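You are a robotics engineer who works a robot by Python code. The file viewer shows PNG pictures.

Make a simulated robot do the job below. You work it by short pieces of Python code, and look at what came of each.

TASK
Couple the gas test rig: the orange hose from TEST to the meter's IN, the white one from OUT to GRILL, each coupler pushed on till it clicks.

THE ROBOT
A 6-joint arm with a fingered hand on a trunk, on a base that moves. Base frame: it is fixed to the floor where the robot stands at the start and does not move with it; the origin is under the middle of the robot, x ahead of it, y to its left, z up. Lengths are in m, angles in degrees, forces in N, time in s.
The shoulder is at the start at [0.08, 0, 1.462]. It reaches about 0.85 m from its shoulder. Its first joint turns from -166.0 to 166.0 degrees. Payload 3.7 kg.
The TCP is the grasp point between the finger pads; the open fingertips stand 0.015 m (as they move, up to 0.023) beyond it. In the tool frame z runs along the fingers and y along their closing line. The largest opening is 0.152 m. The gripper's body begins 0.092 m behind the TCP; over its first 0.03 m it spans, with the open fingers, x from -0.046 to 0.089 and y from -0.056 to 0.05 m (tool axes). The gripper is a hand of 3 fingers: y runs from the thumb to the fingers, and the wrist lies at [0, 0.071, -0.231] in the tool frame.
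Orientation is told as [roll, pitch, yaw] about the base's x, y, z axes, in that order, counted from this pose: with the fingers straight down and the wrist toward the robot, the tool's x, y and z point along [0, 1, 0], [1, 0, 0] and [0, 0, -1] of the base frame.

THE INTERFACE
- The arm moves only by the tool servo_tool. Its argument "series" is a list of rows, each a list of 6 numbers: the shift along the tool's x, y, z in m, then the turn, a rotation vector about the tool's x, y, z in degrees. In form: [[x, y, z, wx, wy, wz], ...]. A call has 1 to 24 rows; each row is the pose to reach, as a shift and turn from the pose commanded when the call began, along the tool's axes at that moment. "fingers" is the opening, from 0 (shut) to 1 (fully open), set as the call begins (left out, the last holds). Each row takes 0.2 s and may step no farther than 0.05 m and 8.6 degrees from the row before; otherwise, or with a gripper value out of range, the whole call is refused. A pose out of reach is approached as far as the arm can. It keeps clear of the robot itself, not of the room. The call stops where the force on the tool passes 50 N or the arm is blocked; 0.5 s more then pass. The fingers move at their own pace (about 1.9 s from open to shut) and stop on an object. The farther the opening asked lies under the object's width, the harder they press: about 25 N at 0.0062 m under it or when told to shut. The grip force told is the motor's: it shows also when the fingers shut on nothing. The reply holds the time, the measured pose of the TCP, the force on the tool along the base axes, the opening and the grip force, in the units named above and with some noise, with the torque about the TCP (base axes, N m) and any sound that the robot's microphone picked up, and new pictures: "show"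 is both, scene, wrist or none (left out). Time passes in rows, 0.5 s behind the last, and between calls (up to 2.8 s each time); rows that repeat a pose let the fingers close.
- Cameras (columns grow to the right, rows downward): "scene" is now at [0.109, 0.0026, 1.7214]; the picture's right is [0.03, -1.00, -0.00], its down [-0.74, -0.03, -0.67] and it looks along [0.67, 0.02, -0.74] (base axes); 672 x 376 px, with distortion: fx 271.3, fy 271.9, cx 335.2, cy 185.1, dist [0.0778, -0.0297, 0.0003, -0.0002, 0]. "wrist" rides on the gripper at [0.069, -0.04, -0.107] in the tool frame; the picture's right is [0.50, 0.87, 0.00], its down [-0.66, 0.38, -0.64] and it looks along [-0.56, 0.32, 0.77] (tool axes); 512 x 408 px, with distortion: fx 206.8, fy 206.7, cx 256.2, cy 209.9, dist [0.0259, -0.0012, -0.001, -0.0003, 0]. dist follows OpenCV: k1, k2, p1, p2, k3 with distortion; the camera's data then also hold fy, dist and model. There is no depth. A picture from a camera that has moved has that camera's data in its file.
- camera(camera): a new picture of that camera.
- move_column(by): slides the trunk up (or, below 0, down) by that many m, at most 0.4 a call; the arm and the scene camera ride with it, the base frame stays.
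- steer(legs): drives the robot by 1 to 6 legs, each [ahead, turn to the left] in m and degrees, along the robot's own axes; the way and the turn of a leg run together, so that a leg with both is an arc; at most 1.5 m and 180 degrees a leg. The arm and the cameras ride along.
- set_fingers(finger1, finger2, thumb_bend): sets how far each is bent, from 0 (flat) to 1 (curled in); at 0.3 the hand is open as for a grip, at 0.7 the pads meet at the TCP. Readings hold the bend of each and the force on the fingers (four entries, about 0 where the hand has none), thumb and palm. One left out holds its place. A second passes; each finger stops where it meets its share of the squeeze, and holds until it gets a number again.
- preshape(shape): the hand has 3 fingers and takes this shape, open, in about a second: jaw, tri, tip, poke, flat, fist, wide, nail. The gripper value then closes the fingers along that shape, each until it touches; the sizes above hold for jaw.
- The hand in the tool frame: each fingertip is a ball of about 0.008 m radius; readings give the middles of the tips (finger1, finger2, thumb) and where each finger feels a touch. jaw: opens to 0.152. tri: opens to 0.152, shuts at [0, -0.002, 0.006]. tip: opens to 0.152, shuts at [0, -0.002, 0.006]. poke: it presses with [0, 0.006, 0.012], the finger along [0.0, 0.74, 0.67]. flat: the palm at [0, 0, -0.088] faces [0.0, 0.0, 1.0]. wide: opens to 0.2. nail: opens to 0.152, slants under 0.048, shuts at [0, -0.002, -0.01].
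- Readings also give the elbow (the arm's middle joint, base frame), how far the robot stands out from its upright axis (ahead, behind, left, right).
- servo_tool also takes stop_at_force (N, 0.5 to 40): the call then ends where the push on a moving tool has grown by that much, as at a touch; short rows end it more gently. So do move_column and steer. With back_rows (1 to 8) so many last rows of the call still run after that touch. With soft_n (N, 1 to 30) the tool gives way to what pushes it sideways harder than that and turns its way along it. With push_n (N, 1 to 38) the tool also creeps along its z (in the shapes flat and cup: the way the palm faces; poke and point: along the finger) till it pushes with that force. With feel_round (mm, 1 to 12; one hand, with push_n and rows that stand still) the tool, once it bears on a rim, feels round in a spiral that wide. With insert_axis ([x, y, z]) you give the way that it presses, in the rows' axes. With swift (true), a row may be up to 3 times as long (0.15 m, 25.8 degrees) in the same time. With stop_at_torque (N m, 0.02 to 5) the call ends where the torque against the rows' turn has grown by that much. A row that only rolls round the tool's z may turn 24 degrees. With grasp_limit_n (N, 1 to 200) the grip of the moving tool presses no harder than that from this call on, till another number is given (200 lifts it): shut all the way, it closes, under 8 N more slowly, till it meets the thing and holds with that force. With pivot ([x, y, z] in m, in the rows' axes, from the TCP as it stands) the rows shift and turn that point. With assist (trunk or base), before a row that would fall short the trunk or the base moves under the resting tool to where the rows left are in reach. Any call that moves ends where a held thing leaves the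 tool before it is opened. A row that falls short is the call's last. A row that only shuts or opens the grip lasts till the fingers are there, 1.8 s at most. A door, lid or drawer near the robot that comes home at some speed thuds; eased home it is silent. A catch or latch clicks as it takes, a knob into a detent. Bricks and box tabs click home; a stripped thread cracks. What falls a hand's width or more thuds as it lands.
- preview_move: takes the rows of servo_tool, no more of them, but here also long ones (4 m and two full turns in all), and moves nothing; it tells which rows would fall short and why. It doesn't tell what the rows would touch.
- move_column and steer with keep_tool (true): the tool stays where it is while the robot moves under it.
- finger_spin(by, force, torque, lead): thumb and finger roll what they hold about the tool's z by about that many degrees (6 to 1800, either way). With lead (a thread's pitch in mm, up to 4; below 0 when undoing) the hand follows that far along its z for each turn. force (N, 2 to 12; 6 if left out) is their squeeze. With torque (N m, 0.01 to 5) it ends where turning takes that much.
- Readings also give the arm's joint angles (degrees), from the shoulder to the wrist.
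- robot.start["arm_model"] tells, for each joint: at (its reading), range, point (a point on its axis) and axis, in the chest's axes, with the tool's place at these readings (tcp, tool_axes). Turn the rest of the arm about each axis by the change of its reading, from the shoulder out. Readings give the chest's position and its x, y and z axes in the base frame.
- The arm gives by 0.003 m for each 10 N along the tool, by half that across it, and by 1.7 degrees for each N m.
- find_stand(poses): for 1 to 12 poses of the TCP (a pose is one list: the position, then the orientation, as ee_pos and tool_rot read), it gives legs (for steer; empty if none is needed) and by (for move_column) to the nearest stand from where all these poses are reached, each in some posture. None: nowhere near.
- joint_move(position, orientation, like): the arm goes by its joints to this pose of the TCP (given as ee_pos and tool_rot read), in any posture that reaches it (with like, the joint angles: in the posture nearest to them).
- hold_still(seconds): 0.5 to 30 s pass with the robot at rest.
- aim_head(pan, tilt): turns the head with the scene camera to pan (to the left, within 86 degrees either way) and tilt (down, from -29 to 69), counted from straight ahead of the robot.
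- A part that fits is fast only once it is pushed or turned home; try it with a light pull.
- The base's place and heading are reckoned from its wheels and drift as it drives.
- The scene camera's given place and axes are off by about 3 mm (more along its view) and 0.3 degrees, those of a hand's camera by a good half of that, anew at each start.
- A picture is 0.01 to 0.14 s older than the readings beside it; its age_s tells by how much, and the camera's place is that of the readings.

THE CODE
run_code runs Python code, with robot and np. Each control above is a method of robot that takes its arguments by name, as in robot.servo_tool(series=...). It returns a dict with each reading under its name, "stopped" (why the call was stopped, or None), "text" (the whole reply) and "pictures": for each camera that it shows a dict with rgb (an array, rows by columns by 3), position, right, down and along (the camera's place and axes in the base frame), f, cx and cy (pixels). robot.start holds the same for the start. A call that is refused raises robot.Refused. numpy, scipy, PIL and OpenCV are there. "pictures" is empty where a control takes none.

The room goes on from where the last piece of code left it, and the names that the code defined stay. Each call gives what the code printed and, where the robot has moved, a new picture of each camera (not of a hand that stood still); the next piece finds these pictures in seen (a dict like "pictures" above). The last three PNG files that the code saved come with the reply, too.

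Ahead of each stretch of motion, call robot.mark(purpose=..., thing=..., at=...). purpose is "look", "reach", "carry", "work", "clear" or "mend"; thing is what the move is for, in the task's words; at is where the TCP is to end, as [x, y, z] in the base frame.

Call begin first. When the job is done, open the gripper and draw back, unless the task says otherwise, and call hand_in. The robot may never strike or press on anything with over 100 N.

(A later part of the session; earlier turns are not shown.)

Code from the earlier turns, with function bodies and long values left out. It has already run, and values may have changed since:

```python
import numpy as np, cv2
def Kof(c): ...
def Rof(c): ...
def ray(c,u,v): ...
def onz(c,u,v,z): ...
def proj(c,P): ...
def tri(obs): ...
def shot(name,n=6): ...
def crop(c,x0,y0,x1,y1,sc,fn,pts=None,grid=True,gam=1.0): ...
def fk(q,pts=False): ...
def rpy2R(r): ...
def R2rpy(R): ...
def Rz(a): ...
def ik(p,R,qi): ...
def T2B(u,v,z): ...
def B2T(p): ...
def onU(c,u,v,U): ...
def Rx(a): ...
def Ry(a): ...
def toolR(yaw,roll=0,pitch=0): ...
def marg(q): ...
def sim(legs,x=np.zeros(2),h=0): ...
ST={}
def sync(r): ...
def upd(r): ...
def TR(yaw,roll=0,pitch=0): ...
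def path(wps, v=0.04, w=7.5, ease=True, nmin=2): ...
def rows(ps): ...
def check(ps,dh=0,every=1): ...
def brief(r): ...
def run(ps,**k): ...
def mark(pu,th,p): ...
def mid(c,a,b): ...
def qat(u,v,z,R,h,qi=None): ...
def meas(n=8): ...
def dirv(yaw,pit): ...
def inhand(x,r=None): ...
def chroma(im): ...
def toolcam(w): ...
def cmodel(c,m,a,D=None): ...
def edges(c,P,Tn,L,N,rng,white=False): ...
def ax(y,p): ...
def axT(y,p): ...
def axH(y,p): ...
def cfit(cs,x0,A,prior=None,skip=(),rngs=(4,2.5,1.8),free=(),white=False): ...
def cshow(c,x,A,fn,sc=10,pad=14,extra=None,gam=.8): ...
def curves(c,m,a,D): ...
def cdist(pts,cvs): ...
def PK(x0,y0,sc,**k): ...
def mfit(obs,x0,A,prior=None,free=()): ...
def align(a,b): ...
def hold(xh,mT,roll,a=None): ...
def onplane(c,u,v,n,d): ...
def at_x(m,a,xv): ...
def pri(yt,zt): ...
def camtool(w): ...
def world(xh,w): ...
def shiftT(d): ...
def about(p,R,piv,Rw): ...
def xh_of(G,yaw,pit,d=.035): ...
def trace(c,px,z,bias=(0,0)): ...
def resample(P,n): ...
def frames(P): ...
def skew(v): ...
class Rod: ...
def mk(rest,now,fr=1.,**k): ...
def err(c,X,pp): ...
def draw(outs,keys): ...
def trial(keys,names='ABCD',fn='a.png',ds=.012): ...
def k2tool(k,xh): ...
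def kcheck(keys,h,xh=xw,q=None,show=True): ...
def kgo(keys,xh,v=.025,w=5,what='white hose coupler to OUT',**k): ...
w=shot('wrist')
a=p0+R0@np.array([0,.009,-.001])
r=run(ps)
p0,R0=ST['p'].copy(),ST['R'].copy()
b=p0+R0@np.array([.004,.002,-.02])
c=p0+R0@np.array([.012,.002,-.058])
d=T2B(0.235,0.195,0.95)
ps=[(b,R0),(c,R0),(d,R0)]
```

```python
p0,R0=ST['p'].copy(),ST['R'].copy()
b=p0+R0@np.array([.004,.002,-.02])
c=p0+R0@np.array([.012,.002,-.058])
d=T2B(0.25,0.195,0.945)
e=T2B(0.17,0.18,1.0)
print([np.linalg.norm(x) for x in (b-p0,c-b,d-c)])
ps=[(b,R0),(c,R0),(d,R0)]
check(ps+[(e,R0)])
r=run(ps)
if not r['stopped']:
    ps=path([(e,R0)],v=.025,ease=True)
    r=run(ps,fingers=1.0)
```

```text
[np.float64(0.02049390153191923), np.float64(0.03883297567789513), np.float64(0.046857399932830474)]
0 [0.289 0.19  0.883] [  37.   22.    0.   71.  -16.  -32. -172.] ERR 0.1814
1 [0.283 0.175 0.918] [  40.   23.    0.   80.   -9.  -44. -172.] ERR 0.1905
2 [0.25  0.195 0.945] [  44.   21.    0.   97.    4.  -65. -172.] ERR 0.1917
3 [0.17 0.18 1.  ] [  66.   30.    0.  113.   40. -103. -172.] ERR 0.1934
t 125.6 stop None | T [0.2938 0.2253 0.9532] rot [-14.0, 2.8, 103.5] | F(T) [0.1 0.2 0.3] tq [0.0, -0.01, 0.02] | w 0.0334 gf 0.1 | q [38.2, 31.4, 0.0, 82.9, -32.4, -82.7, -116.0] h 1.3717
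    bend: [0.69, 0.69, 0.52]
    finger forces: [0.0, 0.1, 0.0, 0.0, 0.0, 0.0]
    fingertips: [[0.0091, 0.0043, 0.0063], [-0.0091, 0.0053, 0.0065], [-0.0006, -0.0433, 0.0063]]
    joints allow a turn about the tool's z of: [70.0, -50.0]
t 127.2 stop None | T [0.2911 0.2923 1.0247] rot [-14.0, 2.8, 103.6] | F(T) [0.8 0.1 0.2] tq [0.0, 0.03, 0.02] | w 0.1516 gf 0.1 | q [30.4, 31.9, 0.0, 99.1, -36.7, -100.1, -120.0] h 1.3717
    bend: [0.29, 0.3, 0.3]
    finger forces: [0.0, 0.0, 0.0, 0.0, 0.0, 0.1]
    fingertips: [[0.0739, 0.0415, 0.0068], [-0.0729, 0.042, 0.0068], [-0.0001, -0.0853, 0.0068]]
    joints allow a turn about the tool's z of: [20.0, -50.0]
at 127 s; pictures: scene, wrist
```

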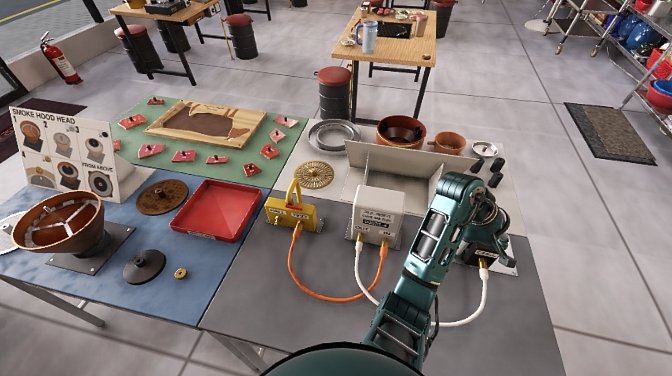

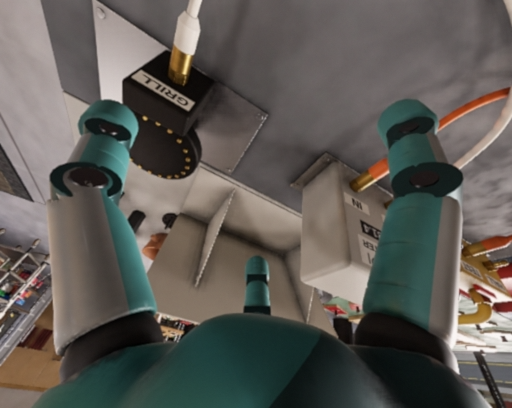

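```python
print(ST['R'], camtool(shot('wrist'))[1])
s=shot('scene',6); w=shot('wrist',6)
crop(s,250,165,530,340,4,'f1.png')
crop(w,110,0,290,190,5,'f2.png')
crop(w,300,80,512,340,4,'f3.png')
```

```text
[[ 0.5036 -0.8476  0.1672]
 [-0.8536 -0.4584  0.2476]
 [-0.1333 -0.2674 -0.9543]] [[-0.9403 -0.2344  0.2469]
 [-0.2391  0.9709  0.011 ]
 [-0.2423 -0.0486 -0.969 ]]
at 127 s; pictures: f1.png, f2.png, f3.png
```

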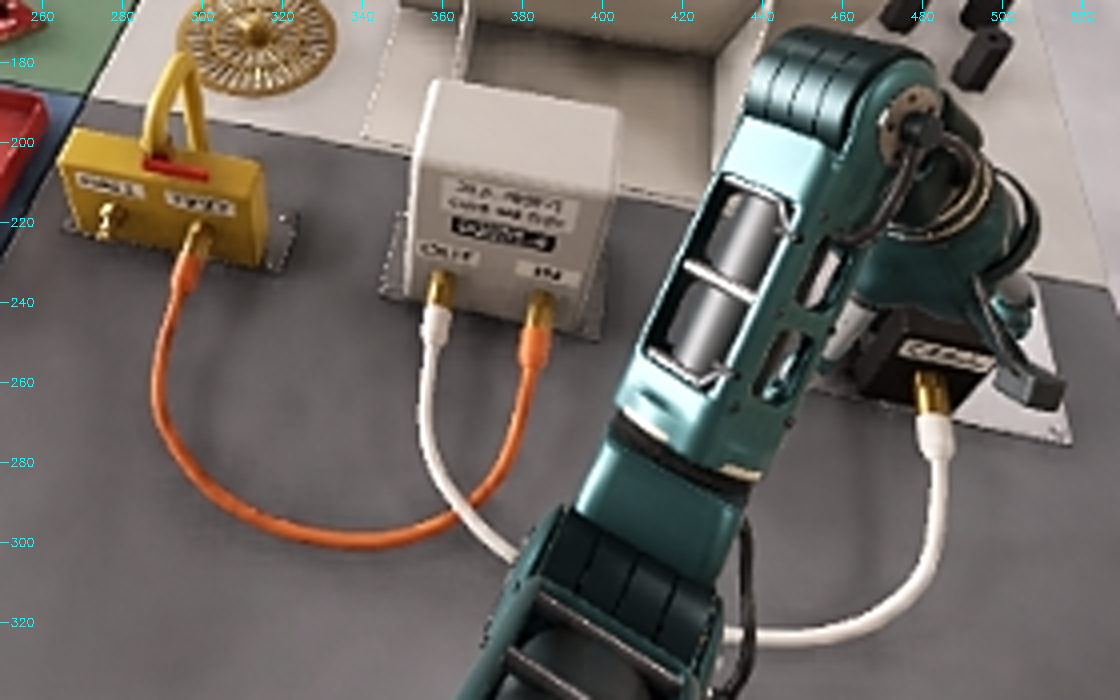

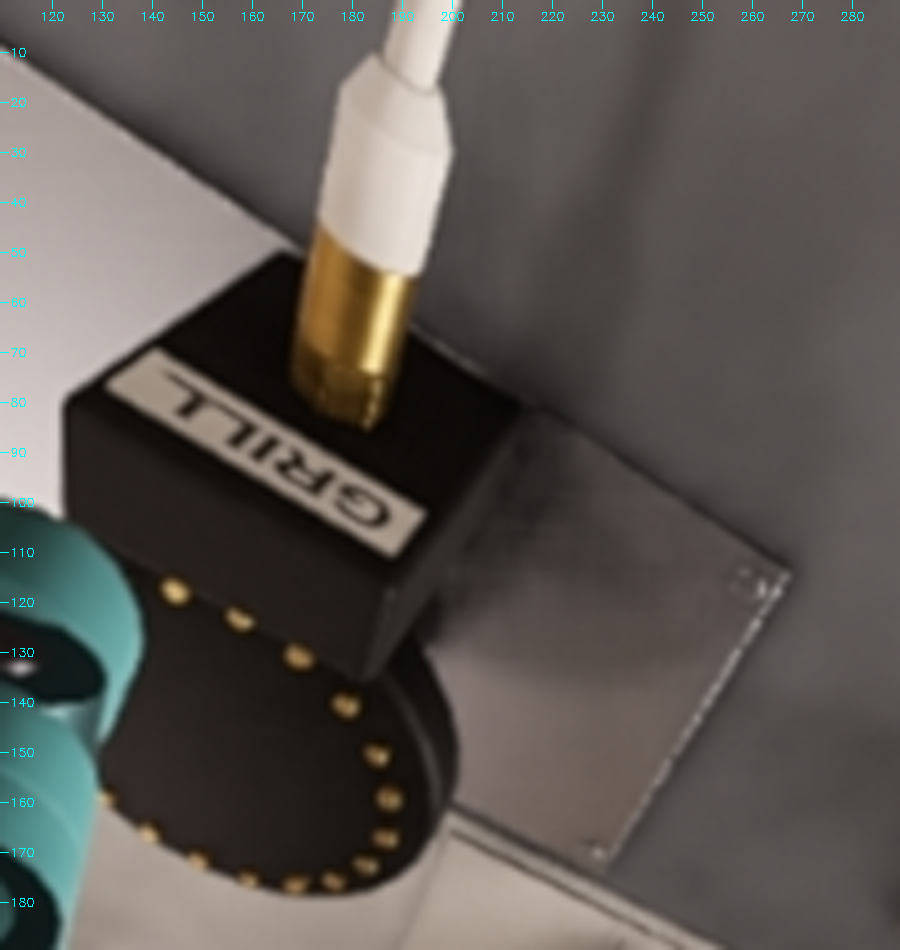

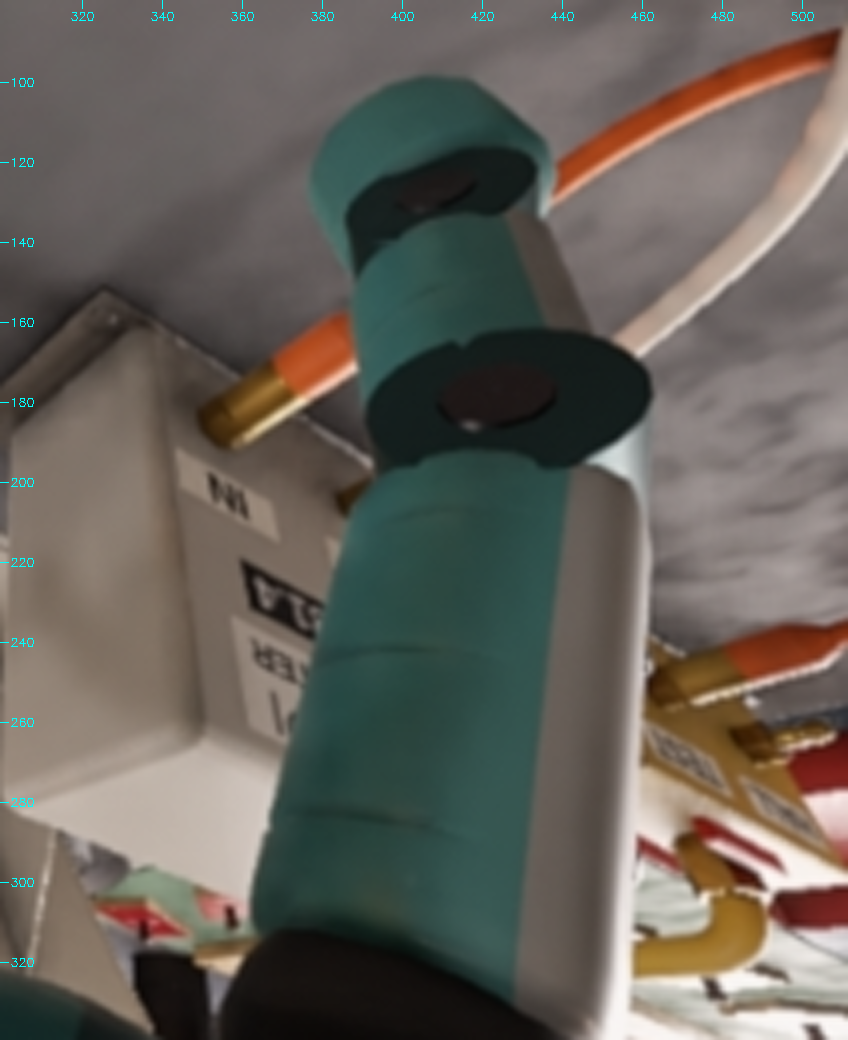

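Request:
hand_in()

```text
Handed in.
```

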